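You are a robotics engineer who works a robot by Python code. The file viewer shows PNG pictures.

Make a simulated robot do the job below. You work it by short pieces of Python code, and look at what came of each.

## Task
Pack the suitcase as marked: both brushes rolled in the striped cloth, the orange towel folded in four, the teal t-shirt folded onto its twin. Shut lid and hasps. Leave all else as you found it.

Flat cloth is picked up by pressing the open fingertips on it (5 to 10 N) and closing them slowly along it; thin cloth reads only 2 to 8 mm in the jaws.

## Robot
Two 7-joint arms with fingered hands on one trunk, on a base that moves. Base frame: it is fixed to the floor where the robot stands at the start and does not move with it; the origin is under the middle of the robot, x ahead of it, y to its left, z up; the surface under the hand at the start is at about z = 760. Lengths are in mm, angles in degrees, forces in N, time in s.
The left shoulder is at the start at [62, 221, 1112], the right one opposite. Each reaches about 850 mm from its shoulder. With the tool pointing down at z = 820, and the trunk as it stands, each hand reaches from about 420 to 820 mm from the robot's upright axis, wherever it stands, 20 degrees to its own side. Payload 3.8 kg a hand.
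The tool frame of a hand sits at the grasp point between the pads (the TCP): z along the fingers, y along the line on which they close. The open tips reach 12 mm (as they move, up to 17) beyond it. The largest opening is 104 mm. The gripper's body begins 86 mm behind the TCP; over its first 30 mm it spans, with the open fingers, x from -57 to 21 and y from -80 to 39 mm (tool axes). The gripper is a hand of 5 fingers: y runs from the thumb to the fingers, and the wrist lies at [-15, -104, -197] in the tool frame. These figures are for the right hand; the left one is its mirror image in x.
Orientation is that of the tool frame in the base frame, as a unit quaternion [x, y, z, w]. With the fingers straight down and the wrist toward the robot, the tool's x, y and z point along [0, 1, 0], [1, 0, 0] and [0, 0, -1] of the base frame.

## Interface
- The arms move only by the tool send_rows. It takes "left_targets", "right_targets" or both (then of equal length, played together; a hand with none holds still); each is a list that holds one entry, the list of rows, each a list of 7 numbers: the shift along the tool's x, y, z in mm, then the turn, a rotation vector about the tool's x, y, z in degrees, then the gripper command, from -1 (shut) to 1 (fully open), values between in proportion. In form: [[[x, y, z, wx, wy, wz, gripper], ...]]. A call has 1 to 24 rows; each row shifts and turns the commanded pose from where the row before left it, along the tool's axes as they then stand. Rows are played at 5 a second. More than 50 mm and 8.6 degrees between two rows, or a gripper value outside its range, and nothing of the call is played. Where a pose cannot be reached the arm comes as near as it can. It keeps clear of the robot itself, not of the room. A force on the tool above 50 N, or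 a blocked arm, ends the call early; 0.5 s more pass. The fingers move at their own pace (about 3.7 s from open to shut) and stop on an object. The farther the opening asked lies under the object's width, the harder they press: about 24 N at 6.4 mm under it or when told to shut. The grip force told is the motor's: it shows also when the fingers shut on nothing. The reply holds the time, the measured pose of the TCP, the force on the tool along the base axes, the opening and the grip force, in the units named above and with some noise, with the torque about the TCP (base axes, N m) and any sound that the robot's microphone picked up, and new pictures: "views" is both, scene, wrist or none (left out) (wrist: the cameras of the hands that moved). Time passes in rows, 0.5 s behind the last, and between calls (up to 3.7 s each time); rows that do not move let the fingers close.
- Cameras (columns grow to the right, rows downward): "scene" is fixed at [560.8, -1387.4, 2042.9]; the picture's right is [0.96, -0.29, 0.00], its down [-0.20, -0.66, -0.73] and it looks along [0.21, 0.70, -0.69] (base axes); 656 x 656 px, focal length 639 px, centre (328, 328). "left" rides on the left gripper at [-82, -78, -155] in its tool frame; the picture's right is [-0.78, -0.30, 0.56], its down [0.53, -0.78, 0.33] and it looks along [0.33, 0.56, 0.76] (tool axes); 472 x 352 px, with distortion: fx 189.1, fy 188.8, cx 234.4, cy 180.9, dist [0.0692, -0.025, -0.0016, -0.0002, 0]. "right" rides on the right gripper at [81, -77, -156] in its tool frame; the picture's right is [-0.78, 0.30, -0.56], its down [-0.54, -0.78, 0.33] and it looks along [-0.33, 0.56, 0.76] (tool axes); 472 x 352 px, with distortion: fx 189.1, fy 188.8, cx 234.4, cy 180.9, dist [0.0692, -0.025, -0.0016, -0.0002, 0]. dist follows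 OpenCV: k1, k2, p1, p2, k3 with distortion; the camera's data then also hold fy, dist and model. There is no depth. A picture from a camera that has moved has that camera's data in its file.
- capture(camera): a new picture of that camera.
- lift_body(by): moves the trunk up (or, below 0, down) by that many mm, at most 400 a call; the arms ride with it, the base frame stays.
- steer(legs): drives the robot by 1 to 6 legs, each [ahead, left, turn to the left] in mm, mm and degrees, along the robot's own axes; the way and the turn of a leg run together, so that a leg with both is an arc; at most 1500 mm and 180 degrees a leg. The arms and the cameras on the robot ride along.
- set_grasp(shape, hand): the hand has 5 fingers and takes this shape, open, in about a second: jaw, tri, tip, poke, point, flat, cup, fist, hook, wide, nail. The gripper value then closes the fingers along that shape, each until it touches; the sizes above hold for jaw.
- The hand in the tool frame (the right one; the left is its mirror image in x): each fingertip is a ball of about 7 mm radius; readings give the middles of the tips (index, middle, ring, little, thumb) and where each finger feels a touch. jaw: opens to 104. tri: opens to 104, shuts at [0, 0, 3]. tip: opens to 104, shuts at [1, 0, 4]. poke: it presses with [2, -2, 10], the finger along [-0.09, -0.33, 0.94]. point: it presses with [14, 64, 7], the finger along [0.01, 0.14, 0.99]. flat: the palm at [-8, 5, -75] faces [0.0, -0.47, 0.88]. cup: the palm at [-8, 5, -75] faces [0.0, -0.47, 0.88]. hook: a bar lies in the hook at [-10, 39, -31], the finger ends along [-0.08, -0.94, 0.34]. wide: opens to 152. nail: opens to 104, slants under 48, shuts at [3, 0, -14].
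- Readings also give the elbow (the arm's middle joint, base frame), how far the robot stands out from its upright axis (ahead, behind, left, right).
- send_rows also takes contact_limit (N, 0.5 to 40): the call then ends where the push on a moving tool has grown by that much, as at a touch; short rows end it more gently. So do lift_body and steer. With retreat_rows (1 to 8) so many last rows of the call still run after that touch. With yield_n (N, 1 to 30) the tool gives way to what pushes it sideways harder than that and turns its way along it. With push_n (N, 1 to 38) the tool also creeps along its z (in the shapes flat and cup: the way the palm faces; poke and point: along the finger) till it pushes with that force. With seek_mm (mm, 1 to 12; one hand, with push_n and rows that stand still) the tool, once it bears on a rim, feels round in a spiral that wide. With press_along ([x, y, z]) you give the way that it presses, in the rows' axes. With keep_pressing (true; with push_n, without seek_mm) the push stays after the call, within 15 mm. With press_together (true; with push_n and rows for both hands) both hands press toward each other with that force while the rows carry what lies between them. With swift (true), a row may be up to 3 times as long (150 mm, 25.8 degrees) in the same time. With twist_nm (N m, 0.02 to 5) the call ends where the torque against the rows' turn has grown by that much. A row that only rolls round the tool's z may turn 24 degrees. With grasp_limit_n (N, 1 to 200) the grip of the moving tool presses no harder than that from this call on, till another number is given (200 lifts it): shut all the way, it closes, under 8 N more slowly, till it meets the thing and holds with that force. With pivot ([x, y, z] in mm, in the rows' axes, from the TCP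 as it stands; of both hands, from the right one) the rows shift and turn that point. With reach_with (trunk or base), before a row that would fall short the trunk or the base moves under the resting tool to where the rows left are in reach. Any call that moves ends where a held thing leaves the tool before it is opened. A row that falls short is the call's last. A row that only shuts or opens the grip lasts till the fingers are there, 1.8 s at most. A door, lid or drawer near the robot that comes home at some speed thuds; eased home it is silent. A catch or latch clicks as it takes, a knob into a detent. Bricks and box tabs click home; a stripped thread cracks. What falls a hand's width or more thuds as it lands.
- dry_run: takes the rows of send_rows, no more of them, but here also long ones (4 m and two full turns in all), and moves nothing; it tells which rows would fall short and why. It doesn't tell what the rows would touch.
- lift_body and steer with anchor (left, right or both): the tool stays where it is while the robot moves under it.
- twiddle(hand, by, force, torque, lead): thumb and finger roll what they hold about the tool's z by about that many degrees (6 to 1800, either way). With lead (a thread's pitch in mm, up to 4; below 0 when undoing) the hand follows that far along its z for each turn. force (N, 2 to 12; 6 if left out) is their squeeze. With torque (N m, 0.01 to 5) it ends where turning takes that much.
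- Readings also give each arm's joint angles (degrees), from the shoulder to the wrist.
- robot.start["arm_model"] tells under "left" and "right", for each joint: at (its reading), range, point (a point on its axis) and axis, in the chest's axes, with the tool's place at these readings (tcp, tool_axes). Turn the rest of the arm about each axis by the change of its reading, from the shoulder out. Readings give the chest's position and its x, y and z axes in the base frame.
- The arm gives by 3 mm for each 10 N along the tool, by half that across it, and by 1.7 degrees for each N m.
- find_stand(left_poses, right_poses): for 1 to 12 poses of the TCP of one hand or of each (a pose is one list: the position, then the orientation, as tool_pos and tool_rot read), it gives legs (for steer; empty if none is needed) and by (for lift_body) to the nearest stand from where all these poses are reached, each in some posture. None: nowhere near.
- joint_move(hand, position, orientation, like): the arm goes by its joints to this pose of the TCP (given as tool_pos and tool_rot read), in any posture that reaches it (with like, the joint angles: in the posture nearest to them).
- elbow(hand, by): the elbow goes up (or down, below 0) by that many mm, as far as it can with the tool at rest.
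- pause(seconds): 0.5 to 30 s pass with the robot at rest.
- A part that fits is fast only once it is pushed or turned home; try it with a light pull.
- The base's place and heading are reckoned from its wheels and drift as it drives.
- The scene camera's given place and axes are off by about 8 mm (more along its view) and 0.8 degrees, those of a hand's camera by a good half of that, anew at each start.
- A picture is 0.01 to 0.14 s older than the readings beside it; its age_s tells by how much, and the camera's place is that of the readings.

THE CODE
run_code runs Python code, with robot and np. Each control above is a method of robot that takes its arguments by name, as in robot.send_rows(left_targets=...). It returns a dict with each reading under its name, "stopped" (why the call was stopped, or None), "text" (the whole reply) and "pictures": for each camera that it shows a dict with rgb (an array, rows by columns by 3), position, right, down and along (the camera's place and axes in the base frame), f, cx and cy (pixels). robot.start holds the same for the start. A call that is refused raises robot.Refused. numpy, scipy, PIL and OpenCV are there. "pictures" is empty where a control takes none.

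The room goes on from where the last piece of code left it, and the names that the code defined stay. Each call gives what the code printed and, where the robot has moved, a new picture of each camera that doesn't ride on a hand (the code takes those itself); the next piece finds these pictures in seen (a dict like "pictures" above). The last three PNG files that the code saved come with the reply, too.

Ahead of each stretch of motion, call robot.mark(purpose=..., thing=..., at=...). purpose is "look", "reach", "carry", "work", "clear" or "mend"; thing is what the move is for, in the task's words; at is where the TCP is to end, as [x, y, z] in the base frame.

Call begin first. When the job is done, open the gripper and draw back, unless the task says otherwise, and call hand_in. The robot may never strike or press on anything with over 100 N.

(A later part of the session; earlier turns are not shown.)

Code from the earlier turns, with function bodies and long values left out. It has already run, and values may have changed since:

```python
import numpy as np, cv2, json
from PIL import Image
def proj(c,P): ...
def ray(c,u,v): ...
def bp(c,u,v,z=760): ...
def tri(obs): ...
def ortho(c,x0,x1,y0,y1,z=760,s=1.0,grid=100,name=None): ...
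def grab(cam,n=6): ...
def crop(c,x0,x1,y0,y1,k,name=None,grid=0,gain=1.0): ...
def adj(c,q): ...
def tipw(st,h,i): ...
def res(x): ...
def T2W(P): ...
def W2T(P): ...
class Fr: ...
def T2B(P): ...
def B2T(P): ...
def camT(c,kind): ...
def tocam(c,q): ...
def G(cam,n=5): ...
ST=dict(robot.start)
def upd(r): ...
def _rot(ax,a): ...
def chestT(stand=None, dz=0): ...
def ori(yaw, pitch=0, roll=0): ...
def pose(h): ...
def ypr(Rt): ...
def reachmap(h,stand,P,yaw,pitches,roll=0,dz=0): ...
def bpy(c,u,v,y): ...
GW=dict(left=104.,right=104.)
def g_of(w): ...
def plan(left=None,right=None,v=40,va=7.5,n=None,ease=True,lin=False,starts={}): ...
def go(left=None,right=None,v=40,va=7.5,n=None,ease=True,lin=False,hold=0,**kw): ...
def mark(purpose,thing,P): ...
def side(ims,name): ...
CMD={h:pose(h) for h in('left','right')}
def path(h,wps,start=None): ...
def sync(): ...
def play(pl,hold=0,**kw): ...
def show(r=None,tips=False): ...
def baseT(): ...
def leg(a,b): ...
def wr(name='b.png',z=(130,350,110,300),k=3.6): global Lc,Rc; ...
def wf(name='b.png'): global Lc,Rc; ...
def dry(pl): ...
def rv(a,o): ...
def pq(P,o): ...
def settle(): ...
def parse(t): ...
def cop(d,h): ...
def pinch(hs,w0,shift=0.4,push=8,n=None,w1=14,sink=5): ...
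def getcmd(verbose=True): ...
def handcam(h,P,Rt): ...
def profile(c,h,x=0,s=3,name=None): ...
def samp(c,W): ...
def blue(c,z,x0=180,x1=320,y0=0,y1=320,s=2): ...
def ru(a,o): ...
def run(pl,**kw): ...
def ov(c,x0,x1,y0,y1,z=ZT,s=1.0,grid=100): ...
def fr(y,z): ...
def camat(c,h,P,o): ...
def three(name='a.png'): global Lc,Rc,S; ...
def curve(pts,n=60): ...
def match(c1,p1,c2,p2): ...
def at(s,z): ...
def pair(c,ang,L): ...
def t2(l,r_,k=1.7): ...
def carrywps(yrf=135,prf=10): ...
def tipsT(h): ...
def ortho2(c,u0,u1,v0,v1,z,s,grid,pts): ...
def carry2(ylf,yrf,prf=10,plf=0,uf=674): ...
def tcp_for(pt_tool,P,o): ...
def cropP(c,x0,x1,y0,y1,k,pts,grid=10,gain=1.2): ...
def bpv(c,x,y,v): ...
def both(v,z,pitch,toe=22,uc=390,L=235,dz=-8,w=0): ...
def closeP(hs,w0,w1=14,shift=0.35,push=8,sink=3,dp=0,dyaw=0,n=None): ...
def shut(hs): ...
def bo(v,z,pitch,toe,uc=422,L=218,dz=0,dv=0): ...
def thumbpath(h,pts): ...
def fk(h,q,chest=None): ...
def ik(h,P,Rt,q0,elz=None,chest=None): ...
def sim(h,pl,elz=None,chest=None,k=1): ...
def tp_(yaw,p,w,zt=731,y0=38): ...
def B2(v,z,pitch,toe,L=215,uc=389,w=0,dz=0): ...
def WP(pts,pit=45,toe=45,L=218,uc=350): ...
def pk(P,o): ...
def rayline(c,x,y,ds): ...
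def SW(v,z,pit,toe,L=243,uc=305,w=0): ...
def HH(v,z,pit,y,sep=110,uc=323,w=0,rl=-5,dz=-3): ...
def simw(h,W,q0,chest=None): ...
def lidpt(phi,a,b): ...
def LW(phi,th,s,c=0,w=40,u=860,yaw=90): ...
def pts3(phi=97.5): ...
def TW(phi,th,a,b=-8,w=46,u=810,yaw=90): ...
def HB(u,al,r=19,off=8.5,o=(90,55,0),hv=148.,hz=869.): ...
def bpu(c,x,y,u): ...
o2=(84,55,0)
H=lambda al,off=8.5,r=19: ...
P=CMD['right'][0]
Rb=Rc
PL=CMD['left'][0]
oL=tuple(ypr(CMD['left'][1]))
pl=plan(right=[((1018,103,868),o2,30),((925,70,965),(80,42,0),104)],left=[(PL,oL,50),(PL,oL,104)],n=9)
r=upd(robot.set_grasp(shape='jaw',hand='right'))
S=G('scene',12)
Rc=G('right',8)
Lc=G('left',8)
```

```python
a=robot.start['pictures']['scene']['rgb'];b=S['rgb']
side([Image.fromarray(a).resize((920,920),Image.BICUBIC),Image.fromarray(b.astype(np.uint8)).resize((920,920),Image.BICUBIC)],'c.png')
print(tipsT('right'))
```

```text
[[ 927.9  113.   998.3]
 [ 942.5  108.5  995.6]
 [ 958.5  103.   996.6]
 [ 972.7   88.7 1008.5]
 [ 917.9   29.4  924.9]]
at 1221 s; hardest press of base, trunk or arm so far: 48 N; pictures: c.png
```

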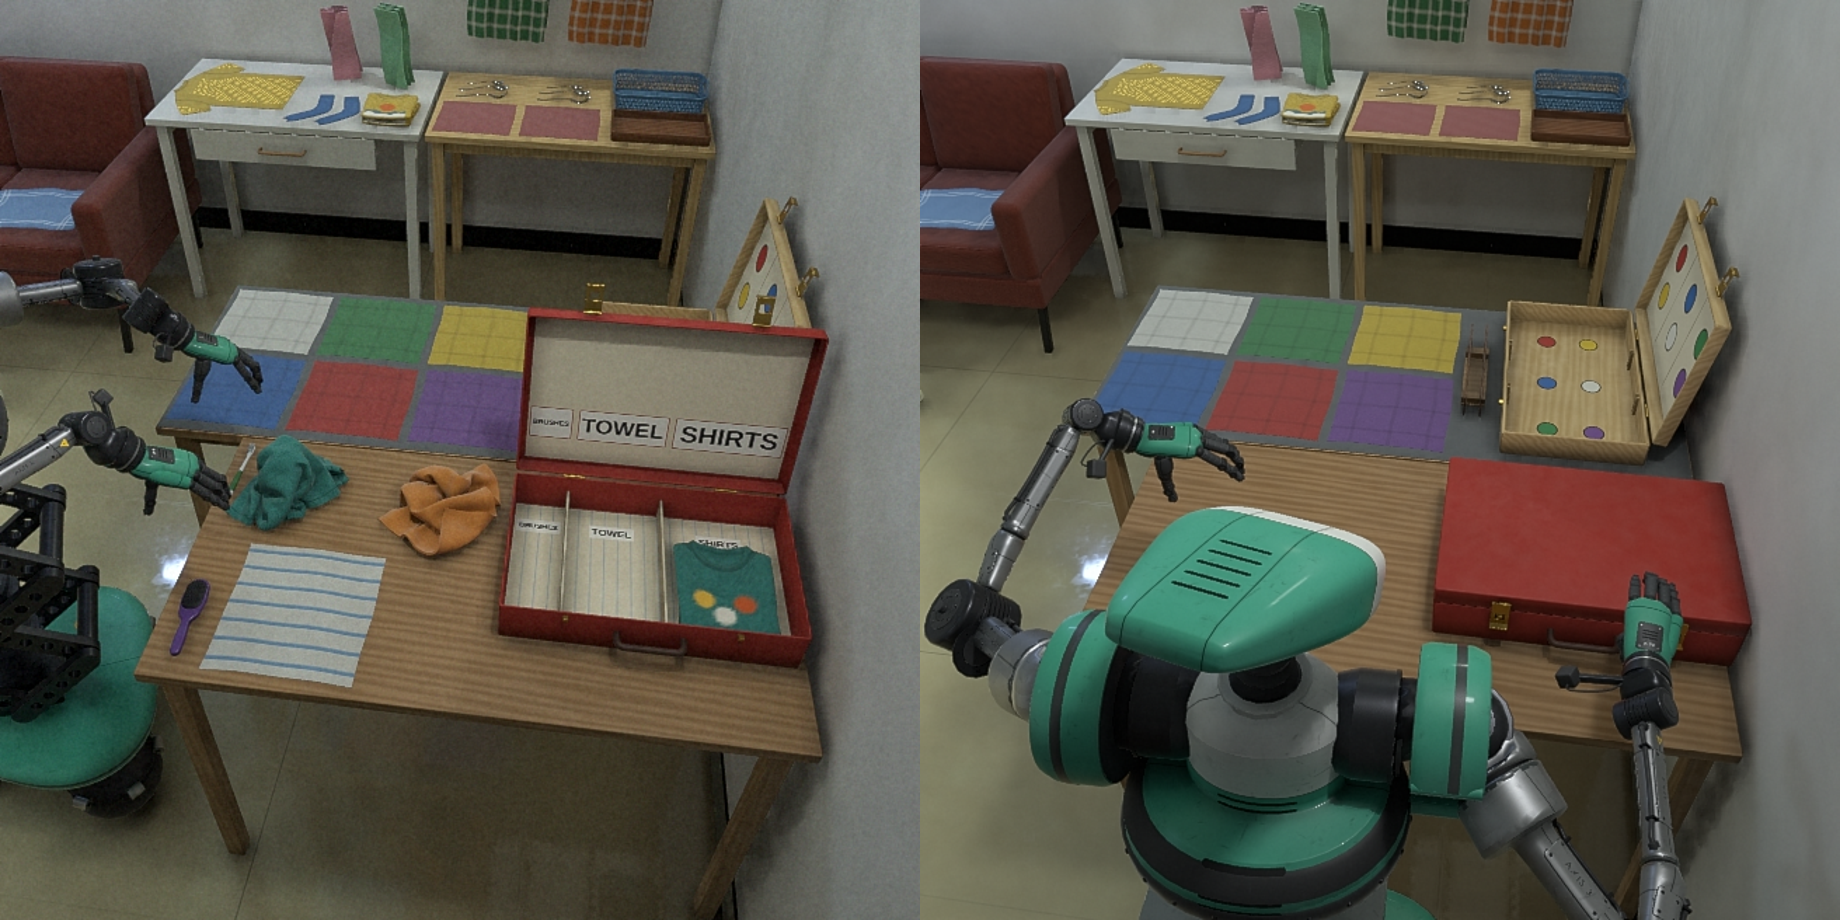

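Request:
hand_in()

```text
Handed in.
```

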